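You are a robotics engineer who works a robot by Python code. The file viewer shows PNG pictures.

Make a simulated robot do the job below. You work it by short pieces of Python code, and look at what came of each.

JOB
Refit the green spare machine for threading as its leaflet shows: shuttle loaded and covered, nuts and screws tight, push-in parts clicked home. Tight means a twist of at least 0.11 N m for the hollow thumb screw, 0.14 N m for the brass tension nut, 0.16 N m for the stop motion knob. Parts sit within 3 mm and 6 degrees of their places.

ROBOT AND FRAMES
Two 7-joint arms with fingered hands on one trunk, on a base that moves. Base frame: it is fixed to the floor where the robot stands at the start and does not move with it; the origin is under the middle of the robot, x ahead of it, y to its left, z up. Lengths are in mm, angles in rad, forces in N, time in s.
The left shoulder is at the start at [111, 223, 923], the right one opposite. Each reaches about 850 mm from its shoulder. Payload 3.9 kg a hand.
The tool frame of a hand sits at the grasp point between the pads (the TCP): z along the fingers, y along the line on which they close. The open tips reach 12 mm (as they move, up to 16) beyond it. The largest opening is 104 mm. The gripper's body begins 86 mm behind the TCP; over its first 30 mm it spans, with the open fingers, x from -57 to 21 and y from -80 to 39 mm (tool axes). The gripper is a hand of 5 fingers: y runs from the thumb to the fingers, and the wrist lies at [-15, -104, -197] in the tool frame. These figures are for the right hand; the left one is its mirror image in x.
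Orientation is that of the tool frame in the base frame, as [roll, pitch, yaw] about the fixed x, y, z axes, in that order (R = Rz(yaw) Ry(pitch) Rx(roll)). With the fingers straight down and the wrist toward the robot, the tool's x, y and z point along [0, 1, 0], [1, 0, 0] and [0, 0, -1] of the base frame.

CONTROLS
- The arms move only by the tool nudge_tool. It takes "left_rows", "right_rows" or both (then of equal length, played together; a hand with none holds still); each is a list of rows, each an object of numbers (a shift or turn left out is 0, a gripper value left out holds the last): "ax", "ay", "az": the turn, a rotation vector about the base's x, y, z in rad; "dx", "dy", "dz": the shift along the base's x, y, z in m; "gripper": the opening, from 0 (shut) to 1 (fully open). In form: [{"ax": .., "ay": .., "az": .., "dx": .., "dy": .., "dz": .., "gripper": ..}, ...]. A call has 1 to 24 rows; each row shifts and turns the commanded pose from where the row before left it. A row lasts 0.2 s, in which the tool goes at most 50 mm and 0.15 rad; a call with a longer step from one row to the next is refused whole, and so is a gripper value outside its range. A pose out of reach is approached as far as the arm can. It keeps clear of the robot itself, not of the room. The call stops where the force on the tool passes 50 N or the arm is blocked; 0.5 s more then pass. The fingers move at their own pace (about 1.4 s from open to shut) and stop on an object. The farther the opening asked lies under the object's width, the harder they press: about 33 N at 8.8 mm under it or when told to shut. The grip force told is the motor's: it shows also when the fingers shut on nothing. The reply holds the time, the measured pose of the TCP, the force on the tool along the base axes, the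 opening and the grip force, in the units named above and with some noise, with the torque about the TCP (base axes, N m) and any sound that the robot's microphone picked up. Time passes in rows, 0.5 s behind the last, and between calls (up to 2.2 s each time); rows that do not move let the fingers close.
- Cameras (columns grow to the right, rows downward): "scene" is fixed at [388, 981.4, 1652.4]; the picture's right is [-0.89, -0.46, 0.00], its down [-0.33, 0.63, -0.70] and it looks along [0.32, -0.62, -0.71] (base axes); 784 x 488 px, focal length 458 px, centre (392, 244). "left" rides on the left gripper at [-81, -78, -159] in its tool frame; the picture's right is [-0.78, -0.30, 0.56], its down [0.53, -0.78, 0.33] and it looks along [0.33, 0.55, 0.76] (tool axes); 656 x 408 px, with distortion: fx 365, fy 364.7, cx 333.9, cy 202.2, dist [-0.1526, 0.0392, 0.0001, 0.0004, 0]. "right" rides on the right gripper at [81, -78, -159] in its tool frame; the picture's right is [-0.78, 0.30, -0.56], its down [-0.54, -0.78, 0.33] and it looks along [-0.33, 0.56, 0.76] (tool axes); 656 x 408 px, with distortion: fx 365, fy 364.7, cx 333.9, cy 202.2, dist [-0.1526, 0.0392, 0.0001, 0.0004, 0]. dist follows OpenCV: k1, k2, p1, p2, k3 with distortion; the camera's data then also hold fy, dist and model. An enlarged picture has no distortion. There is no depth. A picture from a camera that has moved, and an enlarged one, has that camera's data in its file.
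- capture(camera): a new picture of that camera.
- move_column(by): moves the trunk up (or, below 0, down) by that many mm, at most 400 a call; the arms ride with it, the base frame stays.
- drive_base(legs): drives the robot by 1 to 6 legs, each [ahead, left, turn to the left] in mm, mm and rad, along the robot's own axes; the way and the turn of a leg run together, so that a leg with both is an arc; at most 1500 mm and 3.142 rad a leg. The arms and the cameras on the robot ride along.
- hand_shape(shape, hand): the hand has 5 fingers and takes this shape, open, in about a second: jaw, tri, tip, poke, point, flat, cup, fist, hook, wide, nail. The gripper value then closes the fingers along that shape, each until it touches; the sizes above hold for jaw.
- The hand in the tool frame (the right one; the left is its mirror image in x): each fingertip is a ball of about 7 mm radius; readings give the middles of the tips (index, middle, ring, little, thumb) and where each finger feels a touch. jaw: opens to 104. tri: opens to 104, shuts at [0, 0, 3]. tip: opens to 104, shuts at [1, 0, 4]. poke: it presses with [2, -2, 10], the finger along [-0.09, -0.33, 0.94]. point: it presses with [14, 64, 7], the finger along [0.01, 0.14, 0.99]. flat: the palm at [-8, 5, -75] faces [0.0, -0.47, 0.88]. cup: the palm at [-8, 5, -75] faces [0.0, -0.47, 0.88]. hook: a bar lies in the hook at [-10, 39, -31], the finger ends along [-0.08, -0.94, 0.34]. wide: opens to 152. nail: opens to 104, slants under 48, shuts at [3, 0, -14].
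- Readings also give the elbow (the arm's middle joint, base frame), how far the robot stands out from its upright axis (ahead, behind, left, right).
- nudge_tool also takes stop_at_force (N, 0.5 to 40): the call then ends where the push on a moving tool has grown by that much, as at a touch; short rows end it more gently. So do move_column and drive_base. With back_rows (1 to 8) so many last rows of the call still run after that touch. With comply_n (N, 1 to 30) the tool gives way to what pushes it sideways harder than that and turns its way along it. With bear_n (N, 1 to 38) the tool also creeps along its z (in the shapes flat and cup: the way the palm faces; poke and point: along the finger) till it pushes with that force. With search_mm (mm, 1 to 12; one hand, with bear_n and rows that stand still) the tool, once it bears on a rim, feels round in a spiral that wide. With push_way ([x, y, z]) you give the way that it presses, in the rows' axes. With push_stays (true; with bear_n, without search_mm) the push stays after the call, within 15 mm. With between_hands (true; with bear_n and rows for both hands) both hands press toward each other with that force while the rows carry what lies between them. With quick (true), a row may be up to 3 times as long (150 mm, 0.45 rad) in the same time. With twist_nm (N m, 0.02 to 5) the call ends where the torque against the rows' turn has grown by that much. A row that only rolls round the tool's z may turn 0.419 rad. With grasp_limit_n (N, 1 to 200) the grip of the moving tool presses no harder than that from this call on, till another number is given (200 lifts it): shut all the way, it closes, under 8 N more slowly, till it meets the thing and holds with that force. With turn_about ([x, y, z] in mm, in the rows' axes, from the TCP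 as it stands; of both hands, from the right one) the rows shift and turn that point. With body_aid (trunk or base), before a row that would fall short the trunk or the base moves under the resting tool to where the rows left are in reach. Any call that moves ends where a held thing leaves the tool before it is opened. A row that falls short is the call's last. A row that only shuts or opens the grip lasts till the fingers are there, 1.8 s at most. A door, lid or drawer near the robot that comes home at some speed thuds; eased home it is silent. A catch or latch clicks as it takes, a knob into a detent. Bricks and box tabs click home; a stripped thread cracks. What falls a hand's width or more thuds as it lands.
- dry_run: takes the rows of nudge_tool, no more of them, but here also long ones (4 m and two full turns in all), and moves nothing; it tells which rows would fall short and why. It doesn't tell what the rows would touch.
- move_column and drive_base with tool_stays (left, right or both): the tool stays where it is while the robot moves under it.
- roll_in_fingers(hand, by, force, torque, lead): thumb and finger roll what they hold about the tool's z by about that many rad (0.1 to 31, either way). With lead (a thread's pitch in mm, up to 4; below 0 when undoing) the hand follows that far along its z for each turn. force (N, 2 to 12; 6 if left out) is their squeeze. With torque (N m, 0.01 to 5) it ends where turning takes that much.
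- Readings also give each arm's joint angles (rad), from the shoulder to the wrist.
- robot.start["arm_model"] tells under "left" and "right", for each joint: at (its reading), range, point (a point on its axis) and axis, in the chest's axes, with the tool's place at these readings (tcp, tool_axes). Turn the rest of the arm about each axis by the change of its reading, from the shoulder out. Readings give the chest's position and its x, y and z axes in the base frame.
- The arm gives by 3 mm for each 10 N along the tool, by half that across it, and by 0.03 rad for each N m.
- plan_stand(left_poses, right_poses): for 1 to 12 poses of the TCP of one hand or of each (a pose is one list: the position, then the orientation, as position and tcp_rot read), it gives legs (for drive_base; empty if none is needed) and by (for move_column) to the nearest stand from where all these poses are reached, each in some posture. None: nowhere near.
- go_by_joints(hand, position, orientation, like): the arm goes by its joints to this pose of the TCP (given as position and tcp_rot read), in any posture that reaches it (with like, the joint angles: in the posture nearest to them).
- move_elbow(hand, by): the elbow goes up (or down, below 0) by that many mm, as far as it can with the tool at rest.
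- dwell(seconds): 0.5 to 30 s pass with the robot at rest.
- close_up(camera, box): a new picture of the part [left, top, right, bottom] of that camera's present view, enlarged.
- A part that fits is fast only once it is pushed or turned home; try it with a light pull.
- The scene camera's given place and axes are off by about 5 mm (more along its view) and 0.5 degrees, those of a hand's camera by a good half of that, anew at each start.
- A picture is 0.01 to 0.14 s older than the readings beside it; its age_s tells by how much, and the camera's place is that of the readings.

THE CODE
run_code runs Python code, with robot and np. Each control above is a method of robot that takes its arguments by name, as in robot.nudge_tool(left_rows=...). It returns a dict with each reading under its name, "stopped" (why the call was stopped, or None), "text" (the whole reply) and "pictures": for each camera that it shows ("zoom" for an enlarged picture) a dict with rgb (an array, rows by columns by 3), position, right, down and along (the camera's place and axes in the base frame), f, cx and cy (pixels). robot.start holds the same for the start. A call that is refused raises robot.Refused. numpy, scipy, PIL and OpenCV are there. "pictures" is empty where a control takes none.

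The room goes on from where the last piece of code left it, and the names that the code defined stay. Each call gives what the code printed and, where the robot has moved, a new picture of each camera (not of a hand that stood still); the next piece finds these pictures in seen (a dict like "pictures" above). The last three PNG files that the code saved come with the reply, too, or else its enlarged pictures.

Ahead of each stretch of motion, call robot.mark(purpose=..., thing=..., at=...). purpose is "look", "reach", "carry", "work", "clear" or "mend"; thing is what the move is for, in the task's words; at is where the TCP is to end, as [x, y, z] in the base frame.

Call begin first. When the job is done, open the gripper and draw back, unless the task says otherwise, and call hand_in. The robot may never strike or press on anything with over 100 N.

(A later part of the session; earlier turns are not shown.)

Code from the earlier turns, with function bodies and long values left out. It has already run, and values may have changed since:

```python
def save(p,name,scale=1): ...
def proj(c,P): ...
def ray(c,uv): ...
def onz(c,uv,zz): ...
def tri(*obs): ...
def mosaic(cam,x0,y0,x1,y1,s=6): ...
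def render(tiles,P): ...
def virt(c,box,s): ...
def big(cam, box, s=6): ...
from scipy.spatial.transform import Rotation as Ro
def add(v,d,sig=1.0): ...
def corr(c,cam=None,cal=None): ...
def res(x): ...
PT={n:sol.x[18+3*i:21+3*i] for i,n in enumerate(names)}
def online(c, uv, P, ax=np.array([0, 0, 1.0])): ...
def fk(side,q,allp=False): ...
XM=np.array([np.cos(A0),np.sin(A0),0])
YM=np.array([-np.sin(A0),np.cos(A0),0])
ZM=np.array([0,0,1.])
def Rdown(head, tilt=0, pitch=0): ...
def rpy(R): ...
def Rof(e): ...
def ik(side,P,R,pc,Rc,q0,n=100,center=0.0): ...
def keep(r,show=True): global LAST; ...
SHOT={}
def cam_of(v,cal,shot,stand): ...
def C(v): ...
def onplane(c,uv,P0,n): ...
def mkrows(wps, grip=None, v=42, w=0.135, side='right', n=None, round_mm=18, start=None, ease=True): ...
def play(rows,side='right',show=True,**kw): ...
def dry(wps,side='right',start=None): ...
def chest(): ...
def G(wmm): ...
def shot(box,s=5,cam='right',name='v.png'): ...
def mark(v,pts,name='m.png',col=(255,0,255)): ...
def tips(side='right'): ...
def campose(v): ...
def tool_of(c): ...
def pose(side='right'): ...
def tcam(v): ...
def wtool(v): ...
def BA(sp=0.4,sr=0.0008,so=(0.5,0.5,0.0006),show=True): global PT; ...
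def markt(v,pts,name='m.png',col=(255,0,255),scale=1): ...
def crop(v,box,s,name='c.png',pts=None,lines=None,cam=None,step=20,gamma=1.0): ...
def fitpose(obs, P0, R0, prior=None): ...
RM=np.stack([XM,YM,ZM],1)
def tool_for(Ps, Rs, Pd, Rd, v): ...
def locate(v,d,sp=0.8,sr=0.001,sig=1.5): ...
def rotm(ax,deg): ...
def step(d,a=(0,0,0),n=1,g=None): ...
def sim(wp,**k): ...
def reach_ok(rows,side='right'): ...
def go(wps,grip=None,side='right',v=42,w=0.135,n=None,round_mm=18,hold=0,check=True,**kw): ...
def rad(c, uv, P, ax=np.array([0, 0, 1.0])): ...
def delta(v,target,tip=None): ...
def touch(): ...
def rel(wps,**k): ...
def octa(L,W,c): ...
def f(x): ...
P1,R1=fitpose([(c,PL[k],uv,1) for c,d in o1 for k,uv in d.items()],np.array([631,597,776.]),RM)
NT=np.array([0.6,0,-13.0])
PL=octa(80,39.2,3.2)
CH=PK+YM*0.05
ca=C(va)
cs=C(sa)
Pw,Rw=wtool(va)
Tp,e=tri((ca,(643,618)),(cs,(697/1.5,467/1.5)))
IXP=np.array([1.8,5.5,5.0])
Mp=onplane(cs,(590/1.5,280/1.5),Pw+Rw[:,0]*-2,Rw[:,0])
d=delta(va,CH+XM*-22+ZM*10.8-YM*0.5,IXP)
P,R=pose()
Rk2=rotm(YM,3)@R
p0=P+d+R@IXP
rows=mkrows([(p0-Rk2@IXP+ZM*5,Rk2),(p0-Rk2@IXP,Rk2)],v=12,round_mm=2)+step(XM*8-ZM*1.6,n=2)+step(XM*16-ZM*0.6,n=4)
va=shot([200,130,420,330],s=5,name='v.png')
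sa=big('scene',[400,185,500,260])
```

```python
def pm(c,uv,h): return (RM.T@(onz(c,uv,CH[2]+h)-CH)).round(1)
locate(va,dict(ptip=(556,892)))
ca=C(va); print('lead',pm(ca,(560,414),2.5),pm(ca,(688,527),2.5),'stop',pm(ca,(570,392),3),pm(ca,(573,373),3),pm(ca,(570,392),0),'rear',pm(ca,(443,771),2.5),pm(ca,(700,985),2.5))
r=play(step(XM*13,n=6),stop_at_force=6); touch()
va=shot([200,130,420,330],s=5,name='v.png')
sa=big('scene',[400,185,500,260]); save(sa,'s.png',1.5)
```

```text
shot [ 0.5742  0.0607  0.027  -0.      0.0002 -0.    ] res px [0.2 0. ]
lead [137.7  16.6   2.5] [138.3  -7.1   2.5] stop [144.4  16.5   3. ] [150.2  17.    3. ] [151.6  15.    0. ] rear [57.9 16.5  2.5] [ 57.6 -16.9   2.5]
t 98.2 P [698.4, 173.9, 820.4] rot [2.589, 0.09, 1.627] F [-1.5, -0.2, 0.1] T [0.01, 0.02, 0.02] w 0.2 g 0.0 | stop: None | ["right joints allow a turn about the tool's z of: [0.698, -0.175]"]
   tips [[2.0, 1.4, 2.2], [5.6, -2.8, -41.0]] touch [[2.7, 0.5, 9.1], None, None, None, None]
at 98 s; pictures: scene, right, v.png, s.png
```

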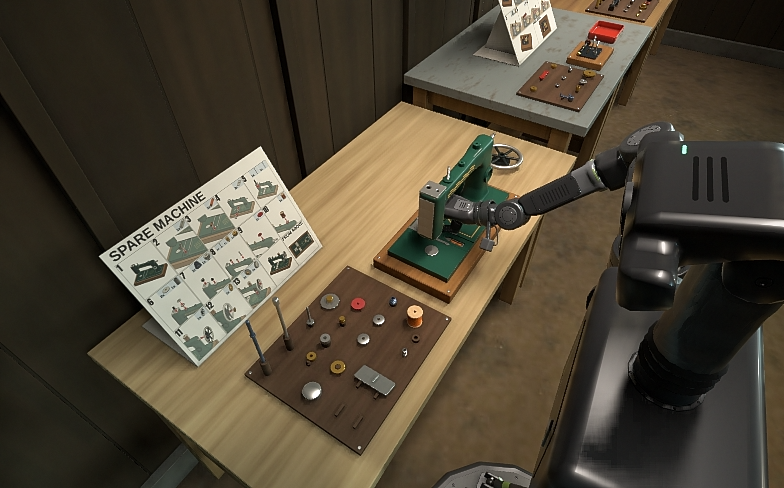

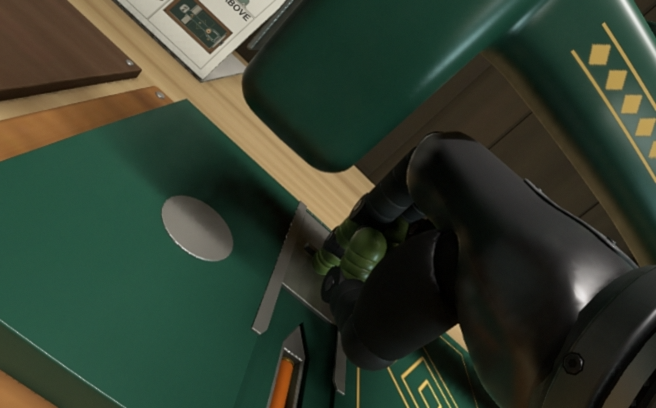

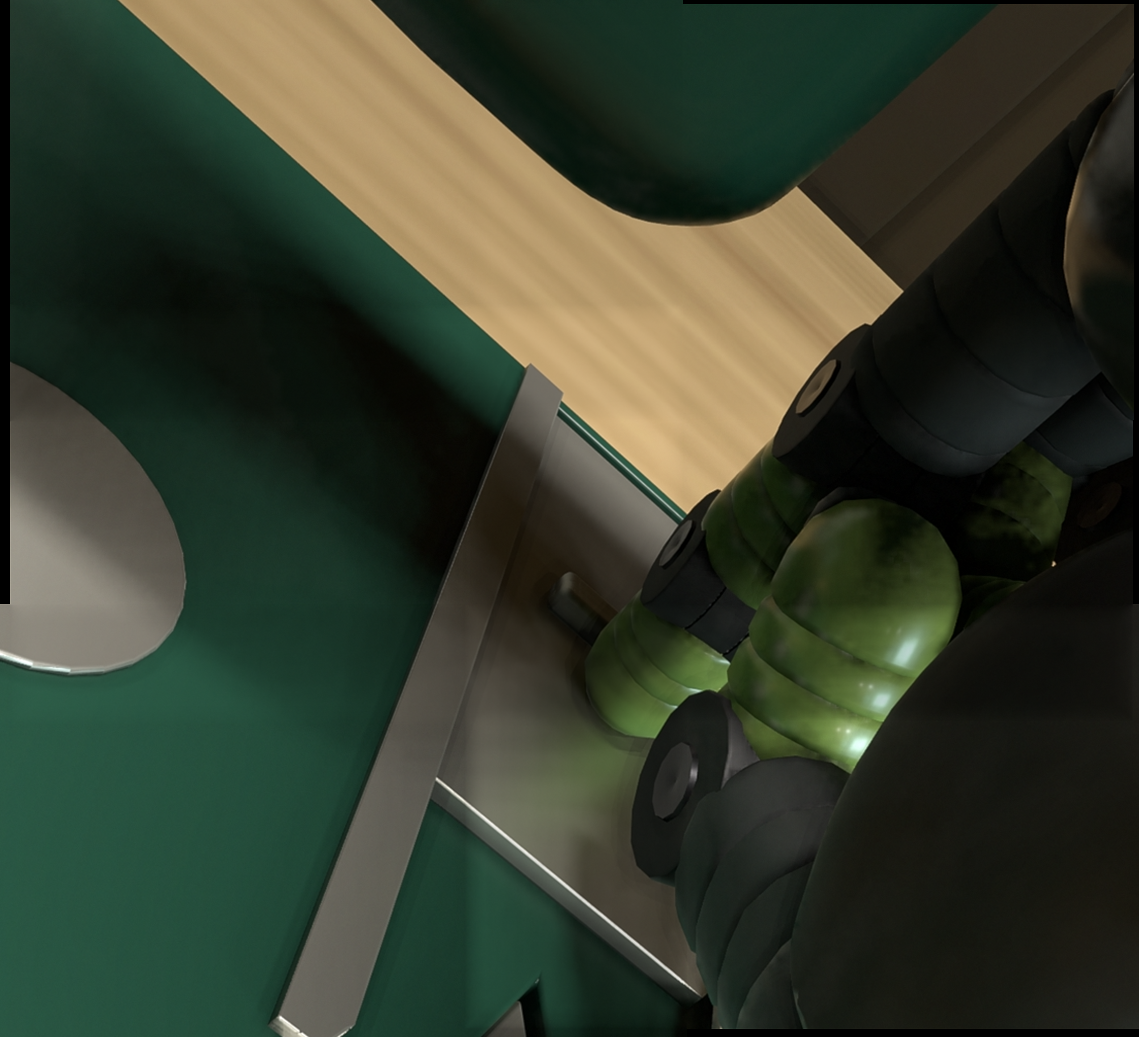

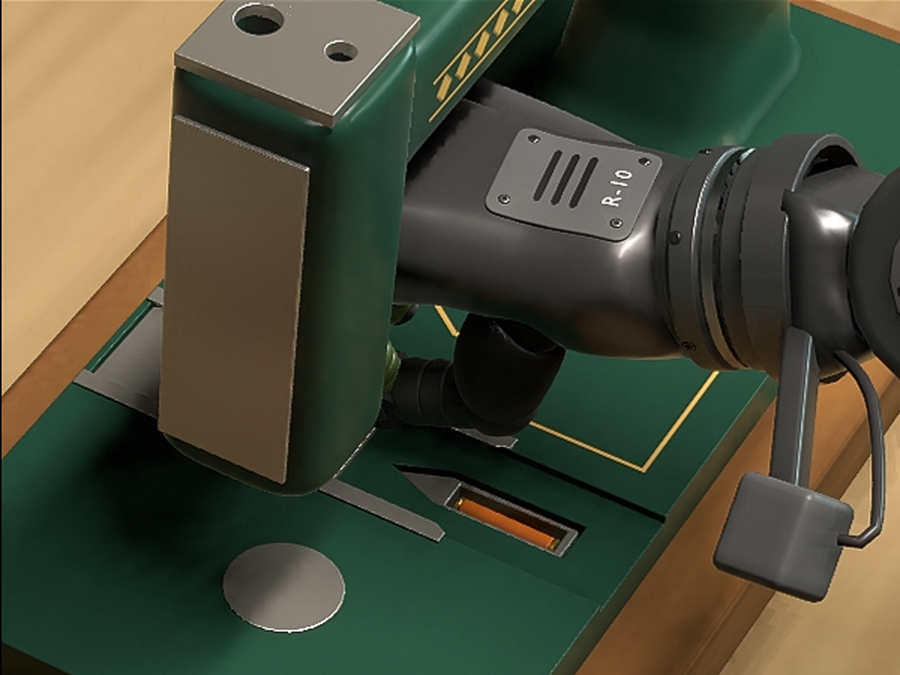

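```python
locate(va,dict(ptip=(539,976))); ca=C(va); print('rear',pm(ca,(438,780),2.5),pm(ca,(697,996),2.5),'lead',pm(ca,(557,416),2.5))
robot.mark(purpose='clear',thing='slide plate',at=[580,215,865])
P,R=pose()
r=go([(P-XM*20+ZM*8,R),(P-XM*90+ZM*16,R),([585,215,868],Rdown(35,10,12))])
r=keep(robot.hand_shape(shape='nail',hand='right'))
Rp1=rotm(XM,15)@Rdown(84.5,0); B1=P1+R1@np.array([-12.5,0,5.2]); print(B1)
robot.mark(purpose='reach',thing='slide plate',at=[float(x) for x in (B1-Rp1@NT).round()])
wp=[([600,340,875],Rdown(60,10,5)),([612,540,840],rotm(XM,10)@Rdown(84.5,0)),(B1-Rp1@NT+[0,0,24],Rp1)]
r=go(wp,grip=G(48)); touch()
```

```text
shot [-0.0357  1.2752 -0.4263 -0.0004 -0.     -0.    ] res px [-0.   0.4]
rear [67.8 16.7  2.5] [ 67.3 -16.5   2.5] lead [147.5  17.    2.5]
t 100.7 P [585.8, 214.3, 865.9] rot [2.929, 0.181, 2.176] F [0.3, -0.2, 0.1] T [0.03, 0.01, 0.0] w 0.2 g 0.0 | stop: None | ["right joints allow a turn about the tool's z of: [0.175, -4.538]"]
  err [ 0.8 -1.  -0.9] [-0.004 -0.005 -0.006] q [0.243, 1.962, -0.977, 2.019, 0.607, 0.244, 0.616] elb [256.8, 128.4, 1261.4]
t 101.6 P [585.5, 214.1, 865.7] rot [2.928, 0.181, 2.175] F [0.4, 0.0, -0.3] T [-0.03, 0.02, 0.0] w 96.9 g 0.1 | stop: None | []
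[618.29385816 596.7927079  783.77730049]
t 106.7 P [618.2, 599.6, 794.1] rot [2.883, 0.001, 3.051] F [0.4, 0.1, 0.5] T [0.05, -0.01, -0.02] w 48.1 g 0.0 | stop: None | ["right joints allow a turn about the tool's z of: [1.047, -6.109]"]
  err [-0.4  0.9  0.5] [-0.003  0.002  0.005] q [0.642, 0.759, -0.929, 1.892, -1.639, 0.923, 2.353] elb [416.4, 225.0, 950.1]
   tips [[0.8, 31.6, -13.8], [1.4, -31.0, -14.2]] touch None
at 107 s; pictures: scene, right
```

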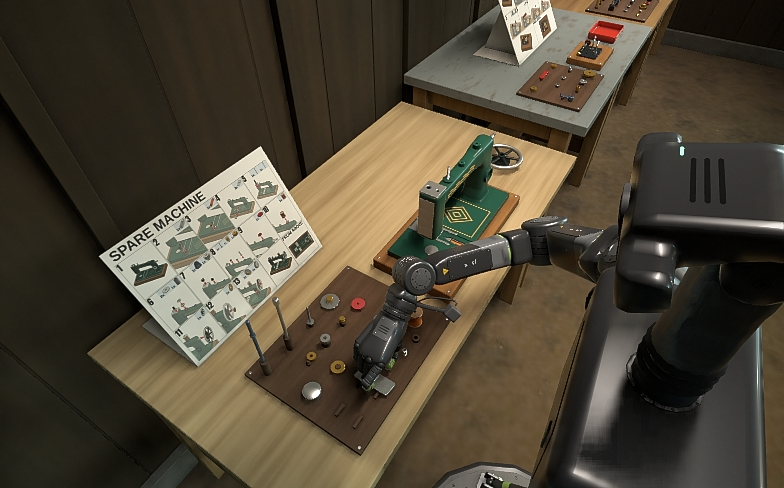

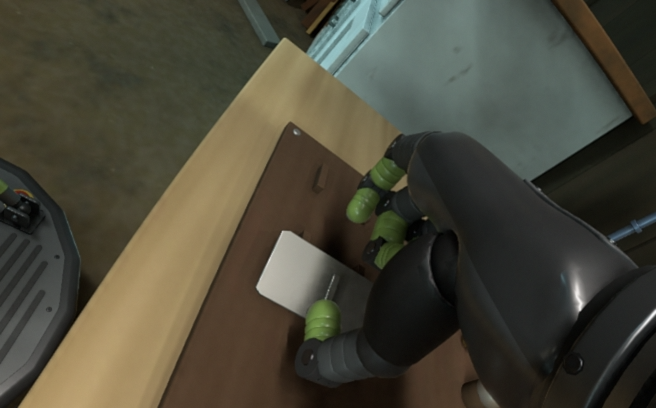

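```python
va=shot([235,110,400,340],s=5,name=None); mark(va,{**{k:P1+R1@np.array(p) for k,p in PL.items()},'tfl':PT['tfl']})
```

```text
FL [776.1 942.1]; LF [757.1 912.9]; NL [254.7 614.8]; LN [291.1 618.3]; NR [115.2 905.1]; RN [140.  941.4]; tfl [322.9 122. ];
at 107 s; pictures: m.png
```

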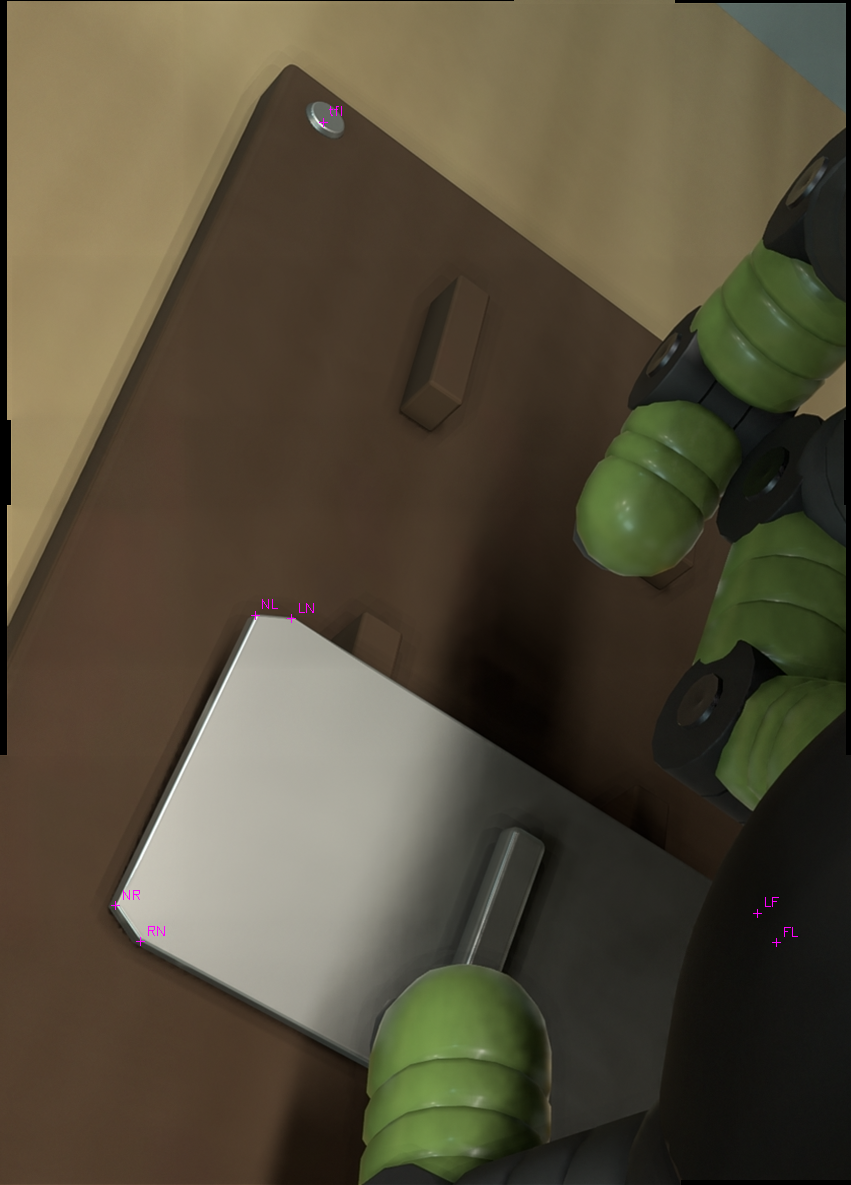

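```python
locate(va,dict(tfl=(326,118)),sig=3); SHOT[va['shot']]*=0.3
d=delta(va,B1+YM*2.5-ZM*0.5,NT); print(d)
r=rel([(d*[1,1,0.45],None),(d,None)],v=10,round_mm=2,check=False,stop_at_force=3); touch()
vh=shot([255,170,420,370],s=5,name='v.png')
```

```text
shot [-0.3366  0.4151  0.0457 -0.0002 -0.0001 -0.    ] res px [-0.7  0.9]
[  0.4510063    1.89493933 -24.90159172]
t 108.8 P [619.6, 601.6, 773.3] rot [2.883, 0.001, 3.051] F [-0.9, 0.7, -0.1] T [-0.02, 0.02, -0.02] w 48.1 g 0.0 | stop: stopped in row 5 (right hand): the force on the tool changed by as much as was asked; the commanded pose now lies on the row's line, as far along as the tool got | ["right joints allow a turn about the tool's z of: [1.047, -4.712]", "stopped in row 5 (right hand): the force on the tool changed by as much as was asked; the commanded pose now lies on the row's line, as far along as the tool got"]
  err [ 0.5 -1.6  1.9]  q [0.616, 0.738, -0.941, 1.841, -1.642, 0.899, 2.297] elb [410.9, 229.4, 946.0]
   tips [[0.8, 31.6, -13.8], [0.9, -31.8, -14.4]] touch None
at 109 s; pictures: scene, right, v.png
```

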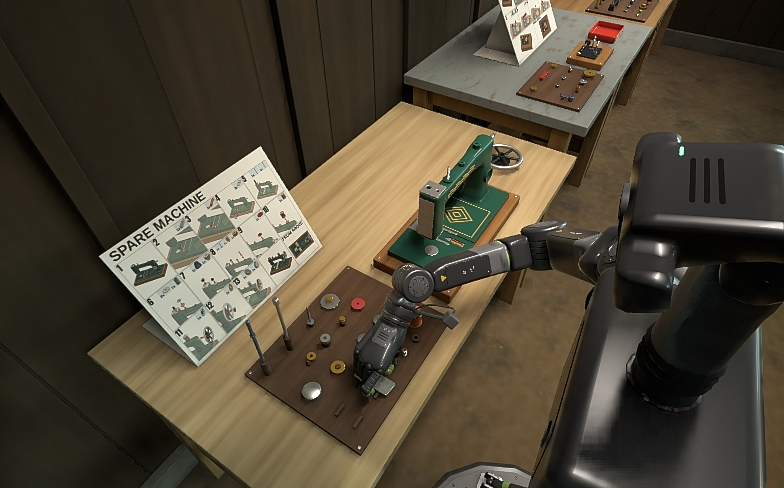

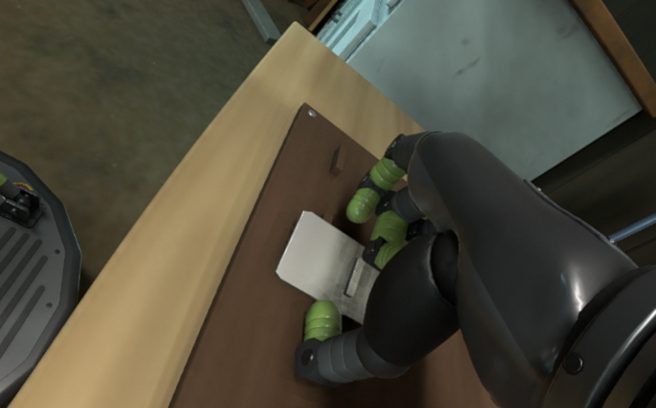

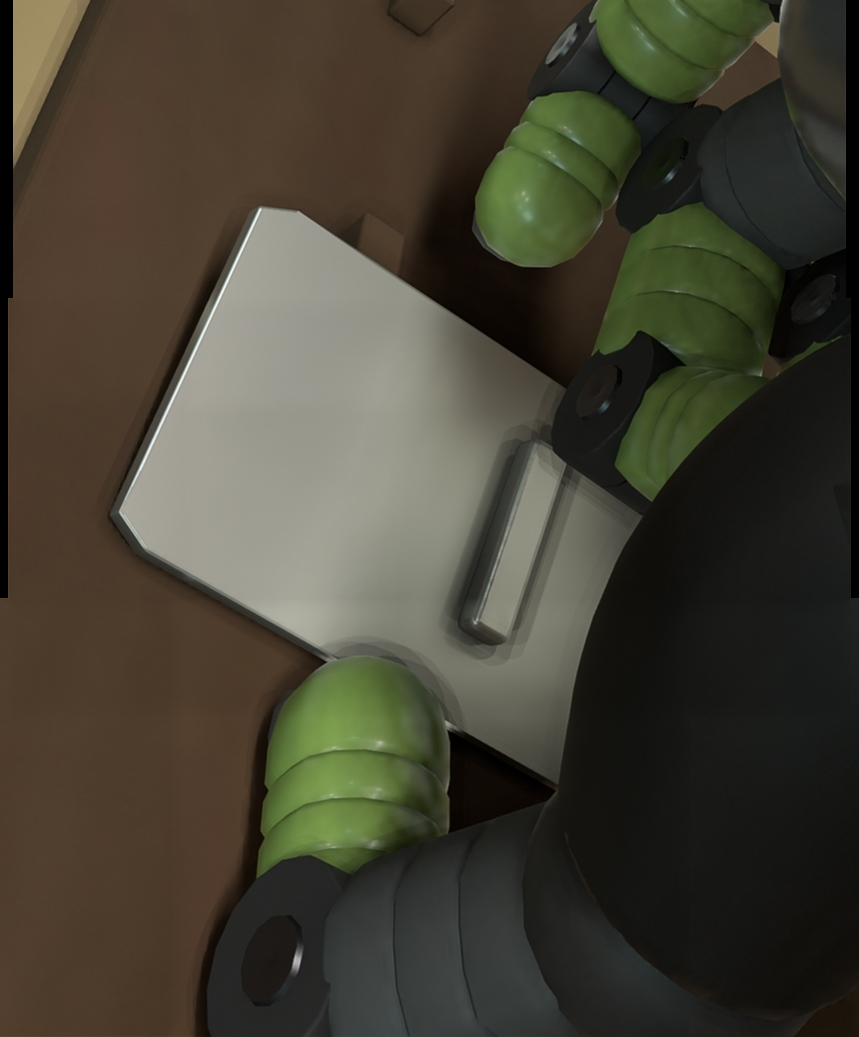

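```python
r=play(step(-ZM*1.2)+step(-ZM*1.0,g=0.0)+[{},{},{}],grasp_limit_n=9); touch()
robot.mark(purpose='carry',thing='slide plate',at=[575,188,801])
P,R=pose(); B=P+R@NT; Rl=rotm(XM,-15)@R
r=go([(P+ZM*10,R),(B+ZM*32-Rl@NT,Rl)],v=9,w=0.08,round_mm=3,check=False); touch()
vh=shot([235,110,420,350],s=5,name='v.png'); sa=big('scene',[330,330,440,420]); save(sa,'s.png')
```

```text
t 110.2 P [619.4, 601.4, 770.6] rot [2.885, -0.001, 3.051] F [-0.3, -0.8, 2.7] T [-0.05, 0.01, -0.01] w 27.6 g 0.1 | stop: None | ["right joints allow a turn about the tool's z of: [1.047, -4.712]"]
   tips [[2.4, 21.5, -12.9], [1.4, -21.3, -15.6]] touch [None, None, None, None, [1.3, -20.0, -6.7]]
t 111.9 P [620.4, 599.1, 803.0] rot [-3.135, -0.004, 3.047] F [0.5, -0.6, 0.0] T [0.0, -0.02, 0.0] w 20.2 g 0.1 | stop: None | ["right joints allow a turn about the tool's z of: [0.698, -5.934]"]
  err [-0.2  1.3 -1.1] [-0.001  0.003 -0.002] q [0.806, 0.682, -1.03, 1.929, -1.864, 1.157, 2.648] elb [454.2, 245.7, 964.6]
   tips [[2.4, 17.5, -14.4], [2.7, -13.6, -14.7]] touch None
at 113 s; pictures: scene, right, v.png, s.png
```

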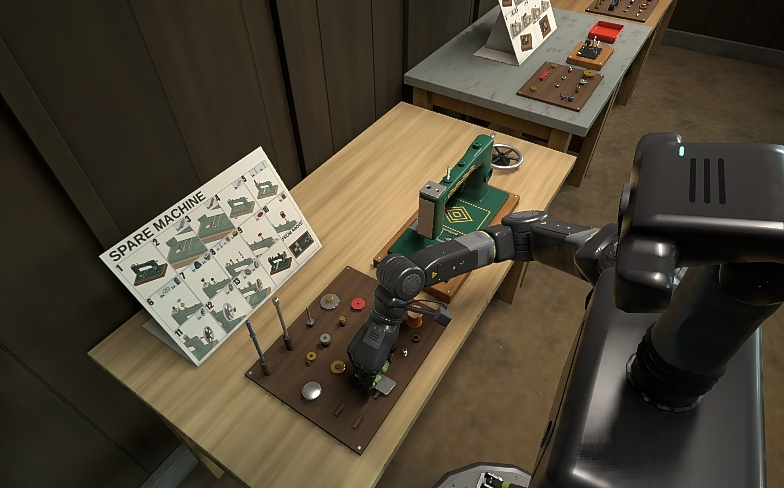

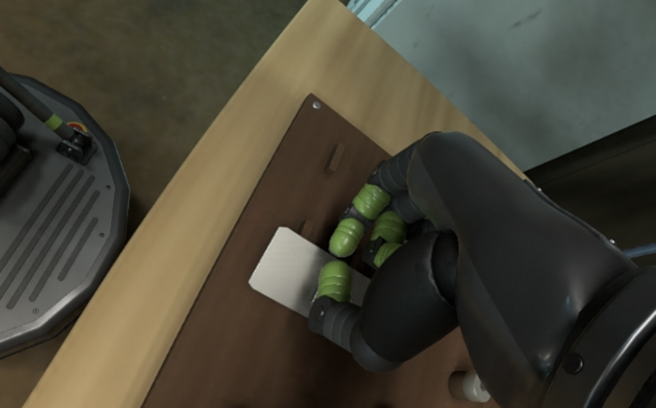

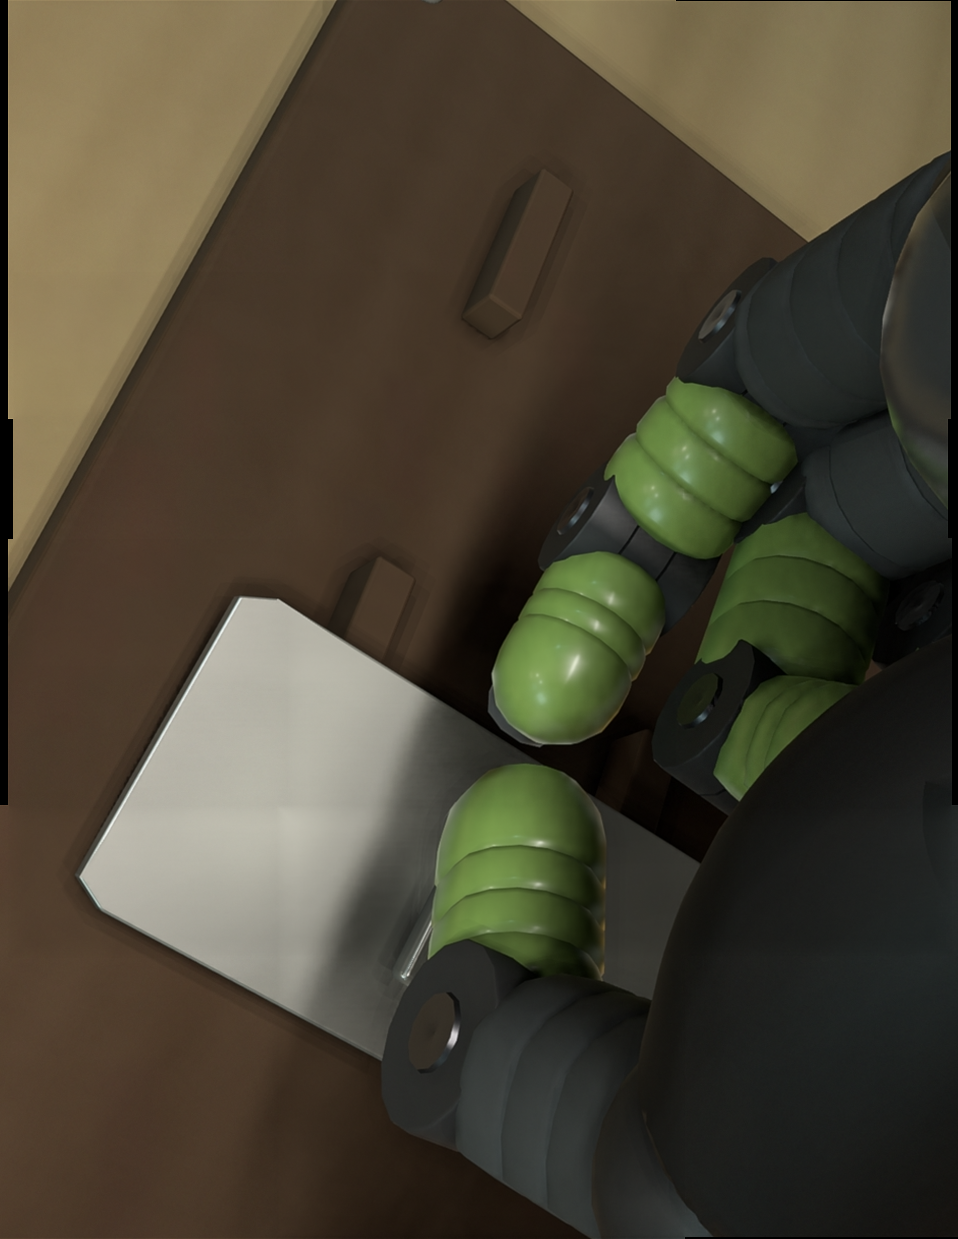

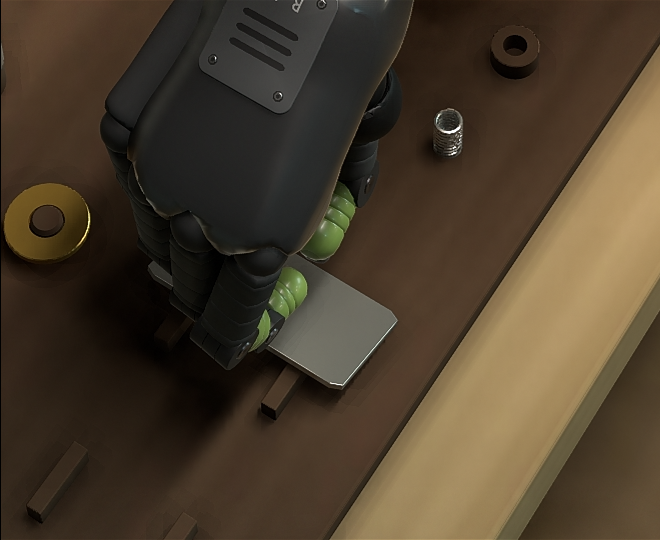

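```python
vh2=shot([235,80,420,350],s=5,name=None); crop(vh2,[330,60,530,260],3,'c1.png',pts={'tfl':PT['tfl']})
ch=C(vh); cs=C(sa)
P1,R1=fitpose([(ch,PL['NL'],(240,597),3),(ch,PL['LN'],(277,599),3),(ch,PL['NR'],(81,876),3),(ch,PL['RN'],(103,908),3),(cs,PL['NL'],(344,384),1),(cs,PL['LN'],(332,383),1),(cs,PL['NR'],(398,321),1),(cs,PL['RN'],(391,311),1),(cs,PL['FL'],(148,266),1),(ch,(-1.7,-11.5,3),(404,976),6)],P1,R1)
print(P1.round(1),Ro.from_matrix(RM.T@R1).as_euler('xyz',degrees=True).round(1))
for k in ['LF','RF','LN','RN']: print(k,(P1+R1@np.array(PL[k])).round(1))
print('bar end',tri((ch,(381,557)),(cs,(261,404))),tri((ch,(414,580)),(cs,(275,411))))
print('bar2',[onz(ch,uv,777.4).round(1) for uv in [(545,169),(572,188),(492,294),(521,316)]])
```

```text
res [ 0.6 -0.5  0.8 -0.4  0.6  0.6  0.7  1.   1.1  1.1 -0.2 -0.3  0.2  0.1  0.2  0.8  0.8  0.2 -0.   1.1]
[630.3 595.  777.7] [18.2 -0.6  0.8]
LF [667.6 610.6 784.2]
RF [664.7 573.4 771.9]
LN [595.9 616.5 783.4]
RN [593.  579.4 771.2]
bar end (array([612.4, 631.7, 776.2]), array([2.7, 2.7])) (array([611.9, 630.5, 777. ]), array([2.3, 2.3]))
bar2 [array([615.6, 700.8, 777.4]), array([620.6, 700.6, 777.4]), array([613.2, 675.8, 777.4]), array([618.4, 675.2, 777.4])]
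at 113 s; pictures: c1.png
```

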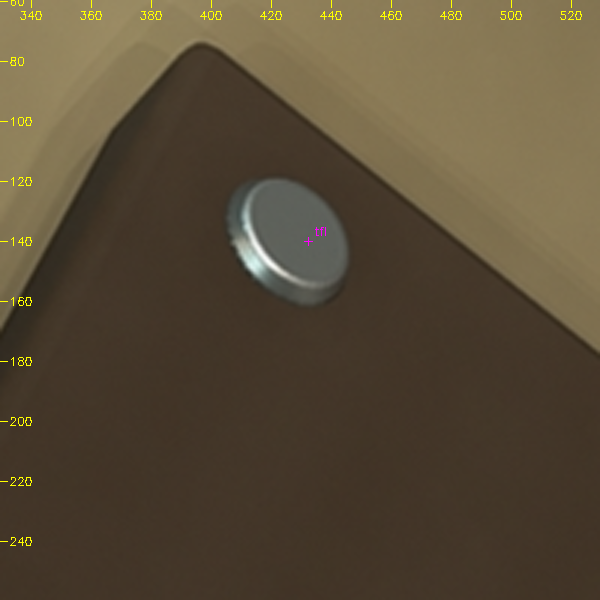

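```python
robot.mark(purpose='mend',thing='slide plate',at=[632,572,792])
Rm=rotm(XM,-4)@Rdown(95); IXO=np.array([1.3,57.9,3.0])
tgt=P1+YM*14.5+ZM*(4.8+6.6)
SHOT.pop(vh['shot'],None)
r=go([(tgt-Rm@IXO+ZM*22,Rm),(tgt-Rm@IXO+ZM*6,Rm)],grip=1.0,v=14,round_mm=5,hold=3,grasp_limit_n=200); touch()
va=shot([250,110,430,300],s=5,name=None); mark(va,{**{k:P1+R1@np.array(p) for k,p in PL.items()},**tips()})
```

```text
t 114.7 P [638.4, 552.4, 800.9] rot [-3.078, -0.01, -3.056] F [-0.6, -0.5, -0.3] T [-0.01, 0.01, 0.02] w 95.7 g 0.1 | stop: None | ["right joints allow a turn about the tool's z of: [0.524, -5.585]"]
  err [ 1.1 -0.5 -0.3] [ 0.003 -0.002 -0.   ] q [0.869, 0.714, -1.023, 1.803, -1.693, 1.271, 2.344] elb [462.7, 235.3, 982.9]
   tips [[-0.2, 57.3, 2.7], [0.1, -58.4, 1.2]] touch None
FL [685.3 590.8]; LF [673.4 560.6]; FR [534.3 798.3]; RF [503.6 791.7]; NL [249.5 182.7]; LN [282.8 193.4]; NR [ 66.6 389.7]; RN [ 81. 424.]; ix [536.1 395.8]; mi [776.5 776.3];
at 121 s; pictures: scene, right, m.png
```

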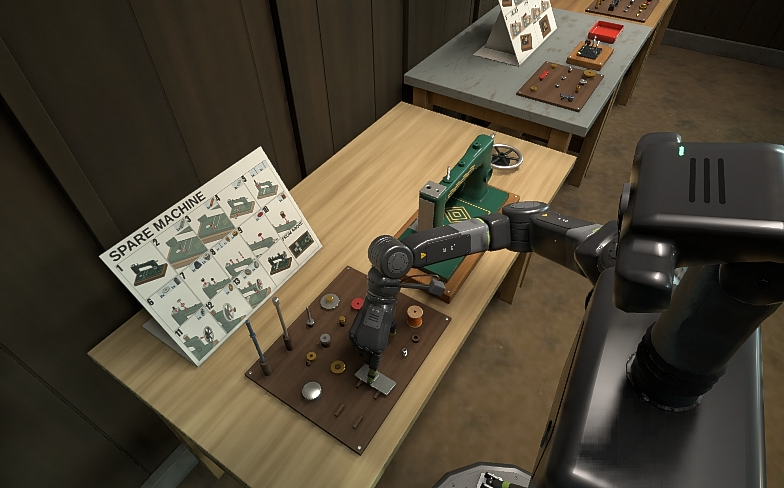

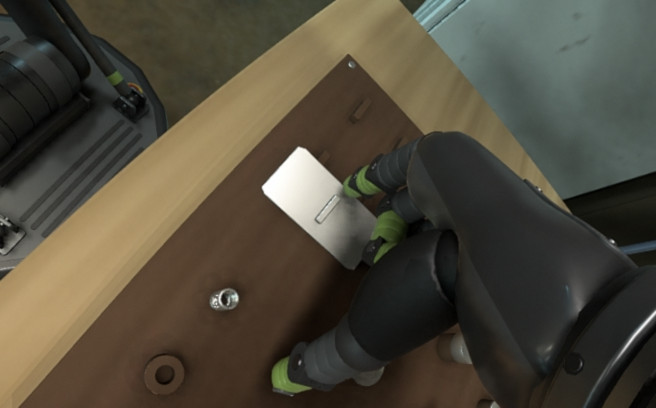

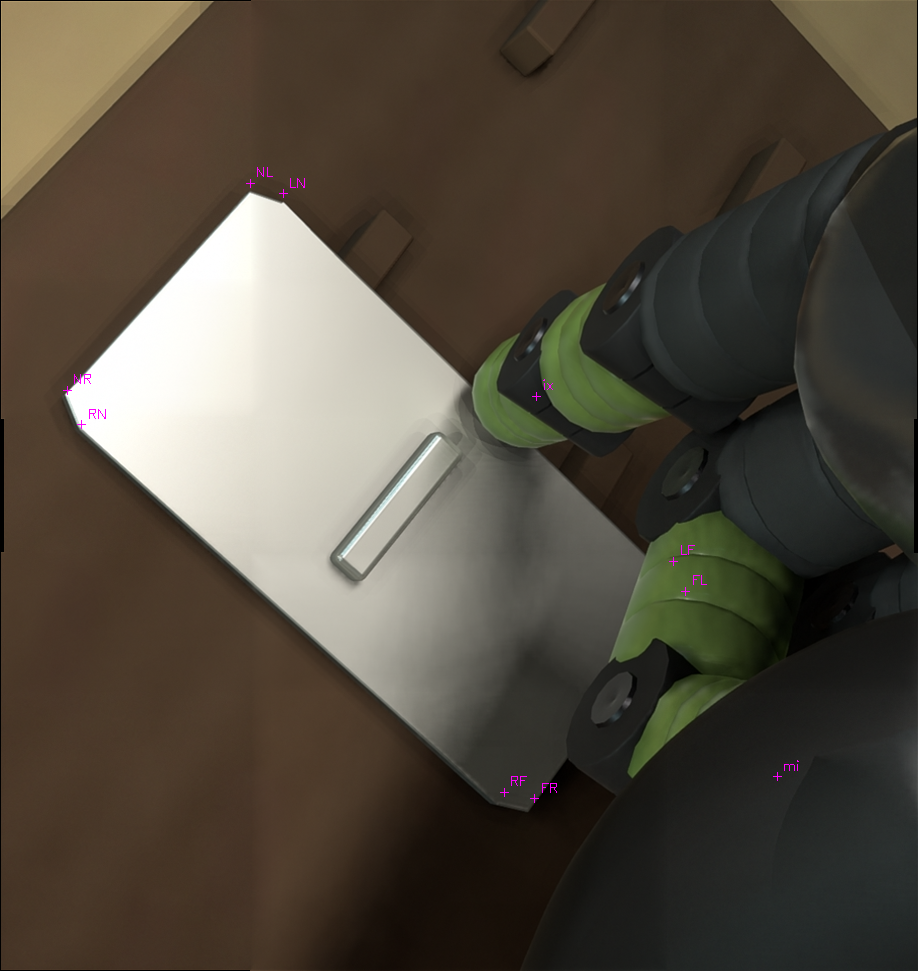

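```python
d=delta(va,P1+YM*13.8-XM*8+ZM*(4.5+6.6),IXO); print(d)
r=play(step(d*[1,1,0.3],n=2)+step([0,0,d[2]*0.7-7],n=5),stop_at_force=3.5); touch()
va=shot([250,110,430,300],s=4,name='v.png'); sa=big('scene',[330,330,440,420]); save(sa,'s.png')
```

```text
[-9.37237057  0.81233473 -6.22253354]
t 124.8 P [629.1, 553.8, 792.1] rot [-3.08, -0.008, -3.054] F [-0.2, -1.3, 2.2] T [0.09, 0.01, 0.0] w 97.6 g 0.1 | stop: stopped in row 7 (right hand): the force on the tool changed by as much as was asked; the commanded pose now lies on the row's line, as far along as the tool got | ["right joints allow a turn about the tool's z of: [0.524, -5.585]", "stopped in row 7 (right hand): the force on the tool changed by as much as was asked; the commanded pose now lies on the row's line, as far along as the tool got"]
   tips [[0.4, 58.2, 2.1], [0.1, -58.4, 1.2]] touch [[1.3, 59.0, 8.4], None, None, None, None]
at 130 s; pictures: scene, right, v.png, s.png
```

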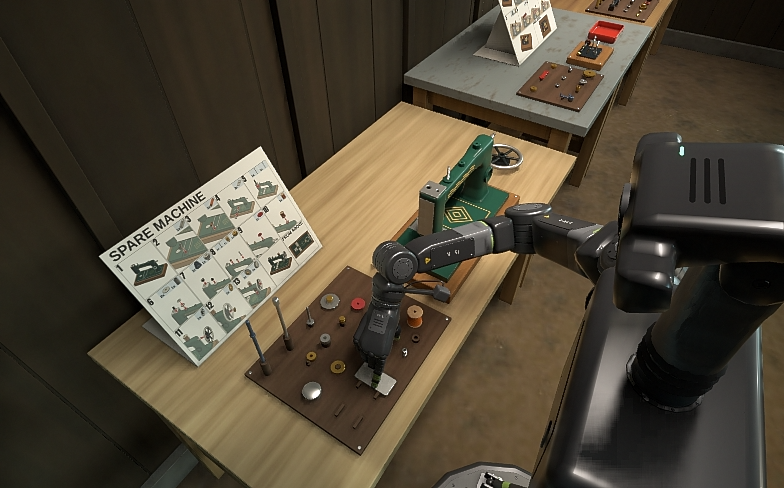

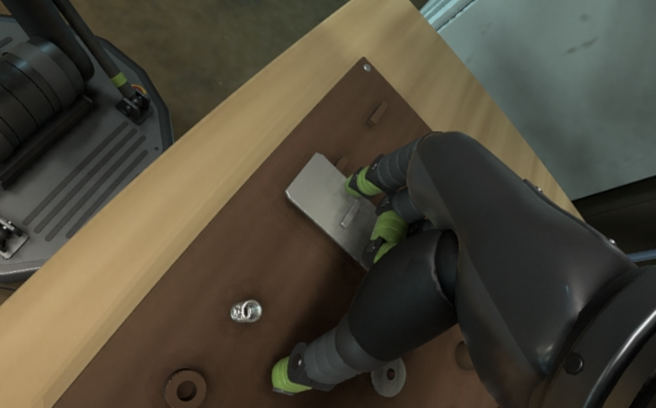

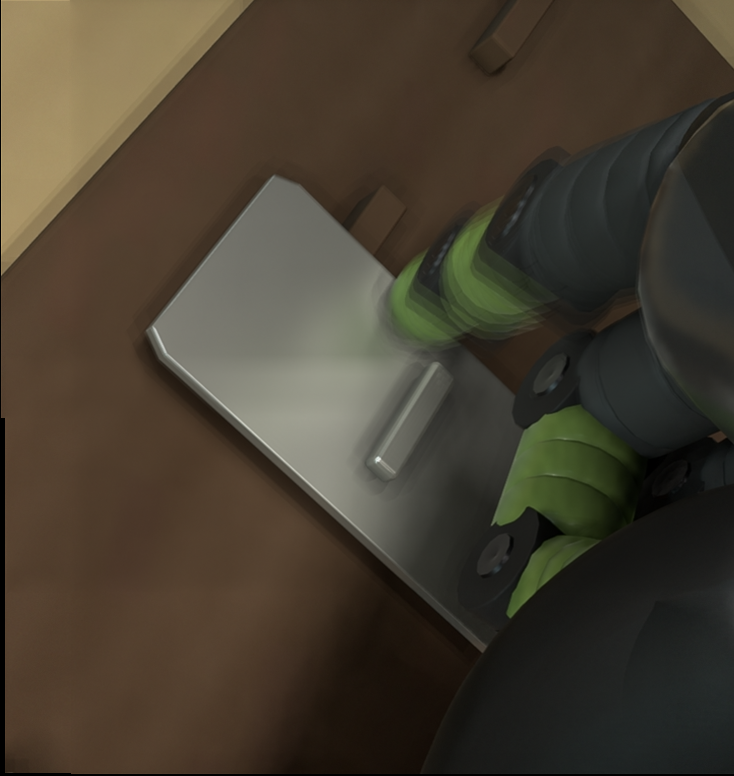

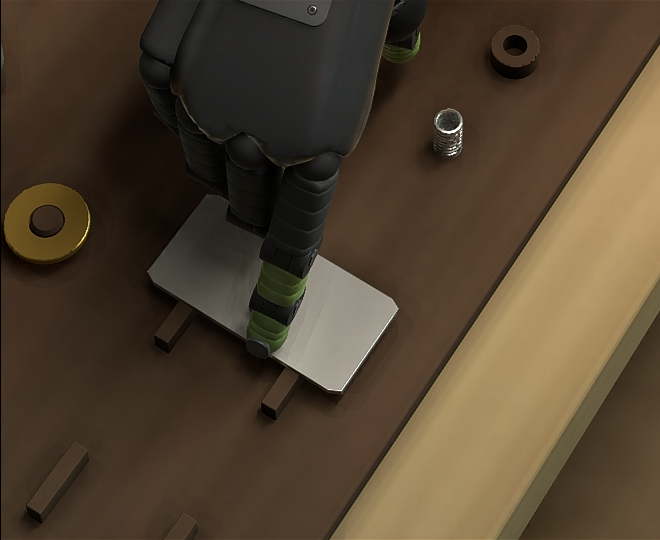

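```python
r=play(step(-ZM*1.0)+step(YM*20,n=6)); touch()
sa=big('scene',[330,340,440,420]); save(sa,'s.png')
```

```text
t 134.2 P [631.3, 572.9, 790.3] rot [-3.076, -0.01, -3.055] F [0.0, 0.0, 0.1] T [-0.03, -0.01, 0.01] w 90.0 g 0.0 | stop: None | ["right joints allow a turn about the tool's z of: [0.873, -5.76]"]
   tips [[0.4, 58.2, 2.1], [0.1, -58.4, 1.2]] touch None
at 135 s; pictures: scene, right, s.png
```

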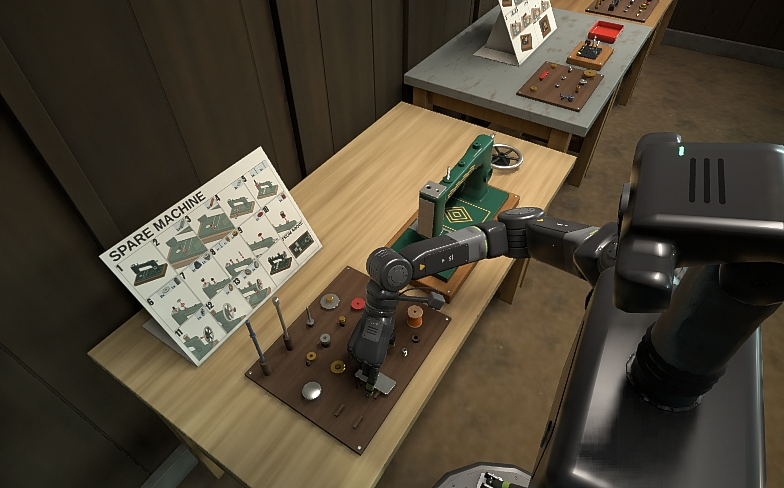

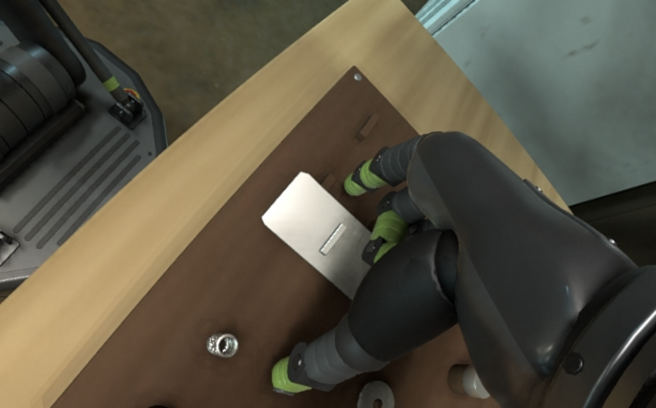

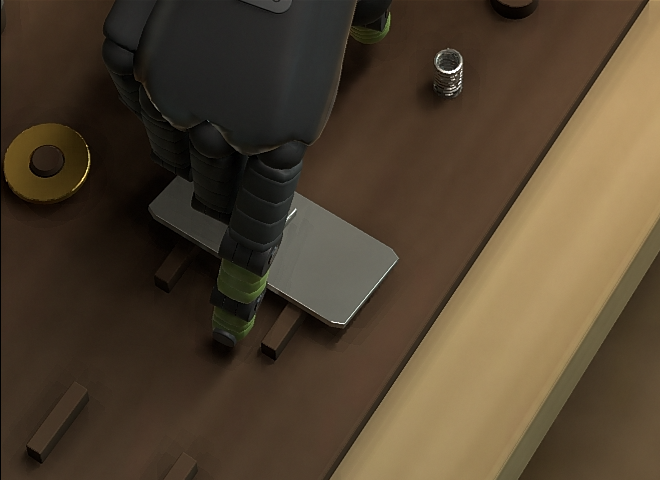

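```python
va=shot([200,50,430,370],s=4,name=None); mark(va,{**{k:P1+R1@np.array(p) for k,p in PL.items()},'tfl':PT['tfl'],'spr':PT['spr']})
sa=big('scene',[340,350,420,410]); crop(sa,[70,70,370,300],3,'s.png',pts={k:P1+R1@np.array(p) for k,p in PL.items()});
```

```text
FL [809.2 857.6]; LF [799.1 831.8]; FR [ 680.6 1041.6]; RF [ 654.4 1036.8]; NL [436.4 515. ]; LN [465.  523.6]; NR [278.1 699.5]; RN [290.6 729.1]; tfl [666.2 132.7]; spr [ 129.8 1235. ];
at 144 s; pictures: m.png, s.png
```

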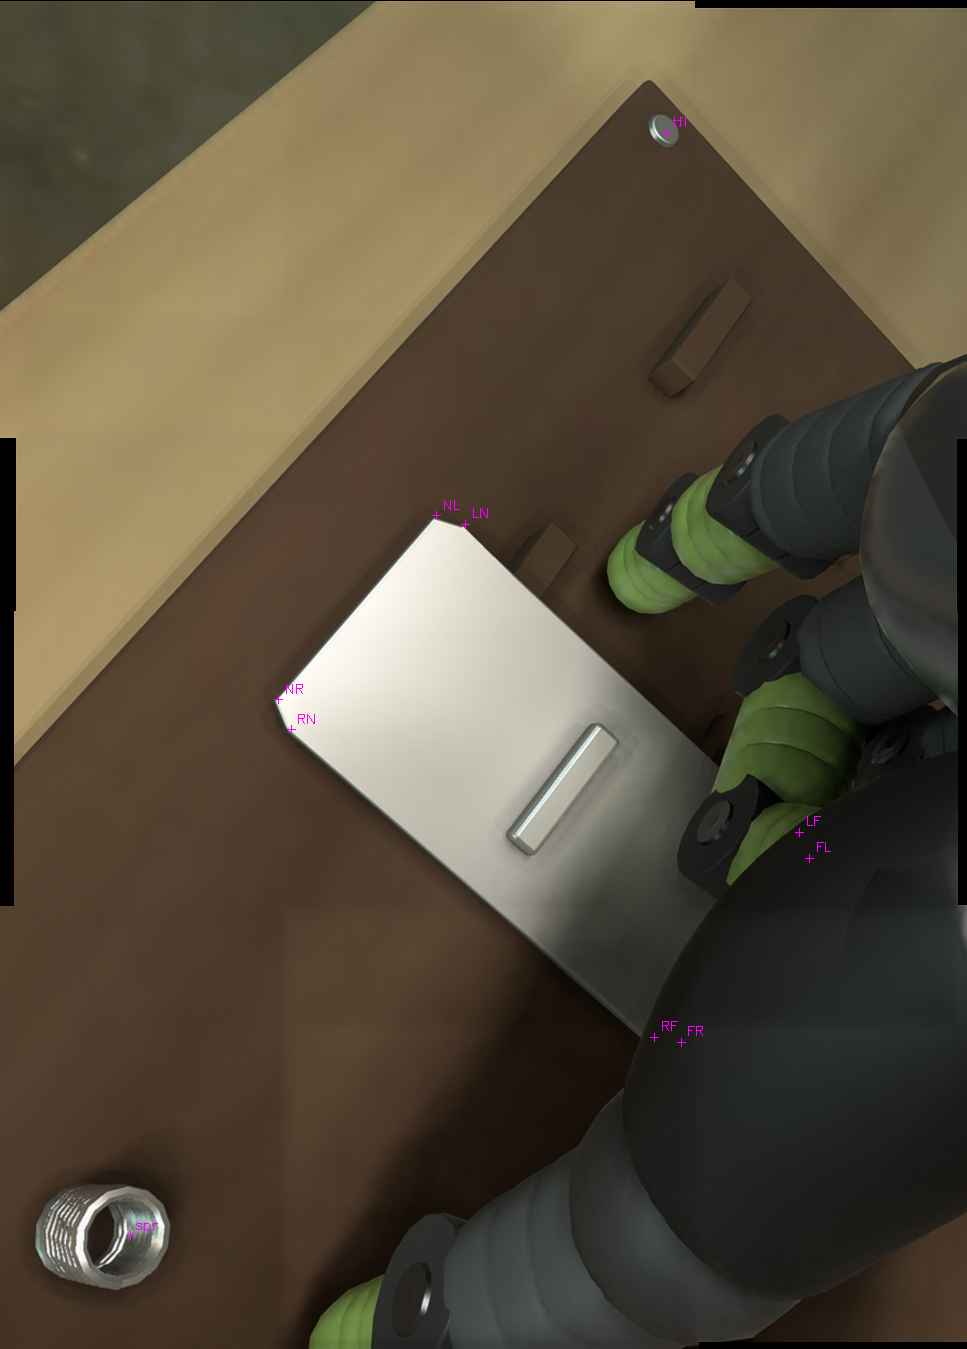

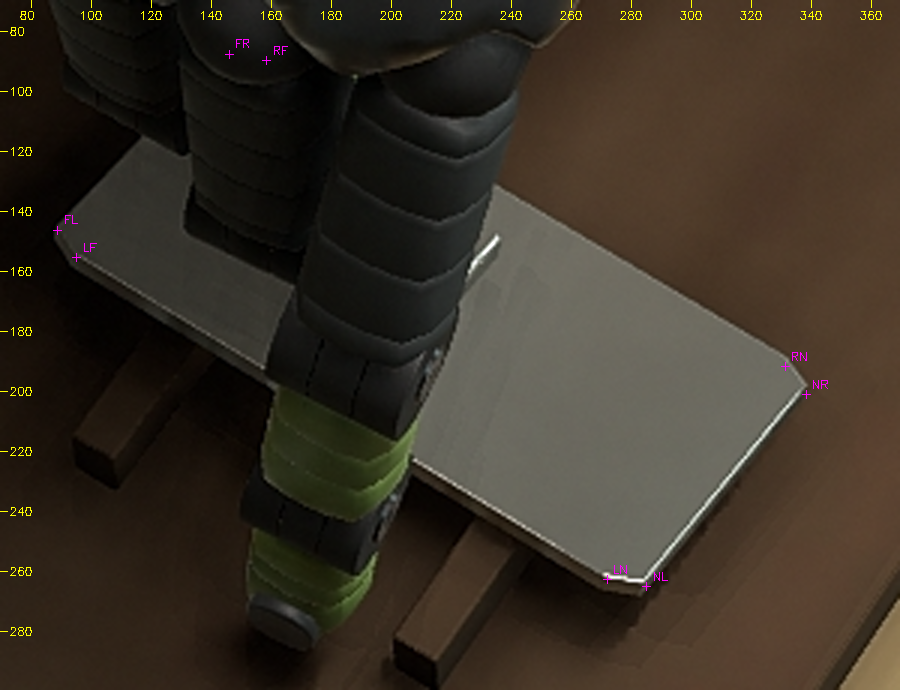

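```python
locate(va,dict(tfl=(666,129),spr=(123,1236)))
THO=np.array([0.1,-58.4,1.2]); Rm=rotm(XM,6)@Rdown(84.5)
off=wtool(va)[0]-tool_of(va)[0]
E=P1-YM*19.1; E[2]=769
t0=E-YM*12+ZM*8.3-off; P,R=pose()
robot.mark(purpose='mend',thing='slide plate',at=[float(x) for x in (t0+YM*20-Rm@THO).round()])
r=go([(P+ZM*10+YM*10,R),(t0-Rm@THO+ZM*12,Rm),(t0-Rm@THO+ZM*4,Rm)],v=16,round_mm=4,check=False)
r=play(step(-ZM*6,n=3),stop_at_force=1.5); touch()
```

```text
shot [ 0.3722  0.2567  0.9703 -0.0001 -0.0002 -0.0004] res px [-1.   0.4  0.7 -0.1]
t 148.7 P [633.0, 621.6, 788.6] rot [3.04, -0.002, 3.042] F [-0.2, -0.3, -0.5] T [0.01, 0.03, 0.0] w 90.0 g 0.0 | stop: None | ["right joints allow a turn about the tool's z of: [0.873, -6.283]"]
  err [ 0.9 -0.6 -0.4] [-0.005  0.004 -0.005] q [0.749, 0.635, -1.004, 1.847, -1.836, 1.054, 2.552] elb [448.1, 258.1, 948.3]
t 150.8 P [632.7, 621.5, 783.4] rot [3.044, -0.001, 3.041] F [-0.4, 0.2, 1.5] T [-0.04, 0.02, -0.02] w 90.4 g 0.1 | stop: stopped in row 3 (right hand): the force on the tool changed by as much as was asked; the commanded pose now lies on the row's line, as far along as the tool got | ["right joints allow a turn about the tool's z of: [0.873, -6.283]", "stopped in row 3 (right hand): the force on the tool changed by as much as was asked; the commanded pose now lies on the row's line, as far along as the tool got"]
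   tips [[0.4, 58.2, 2.1], [-0.6, -60.8, 0.6]] touch [None, None, None, None, [1.0, -60.4, 9.2]]
at 151 s; pictures: scene, right
```

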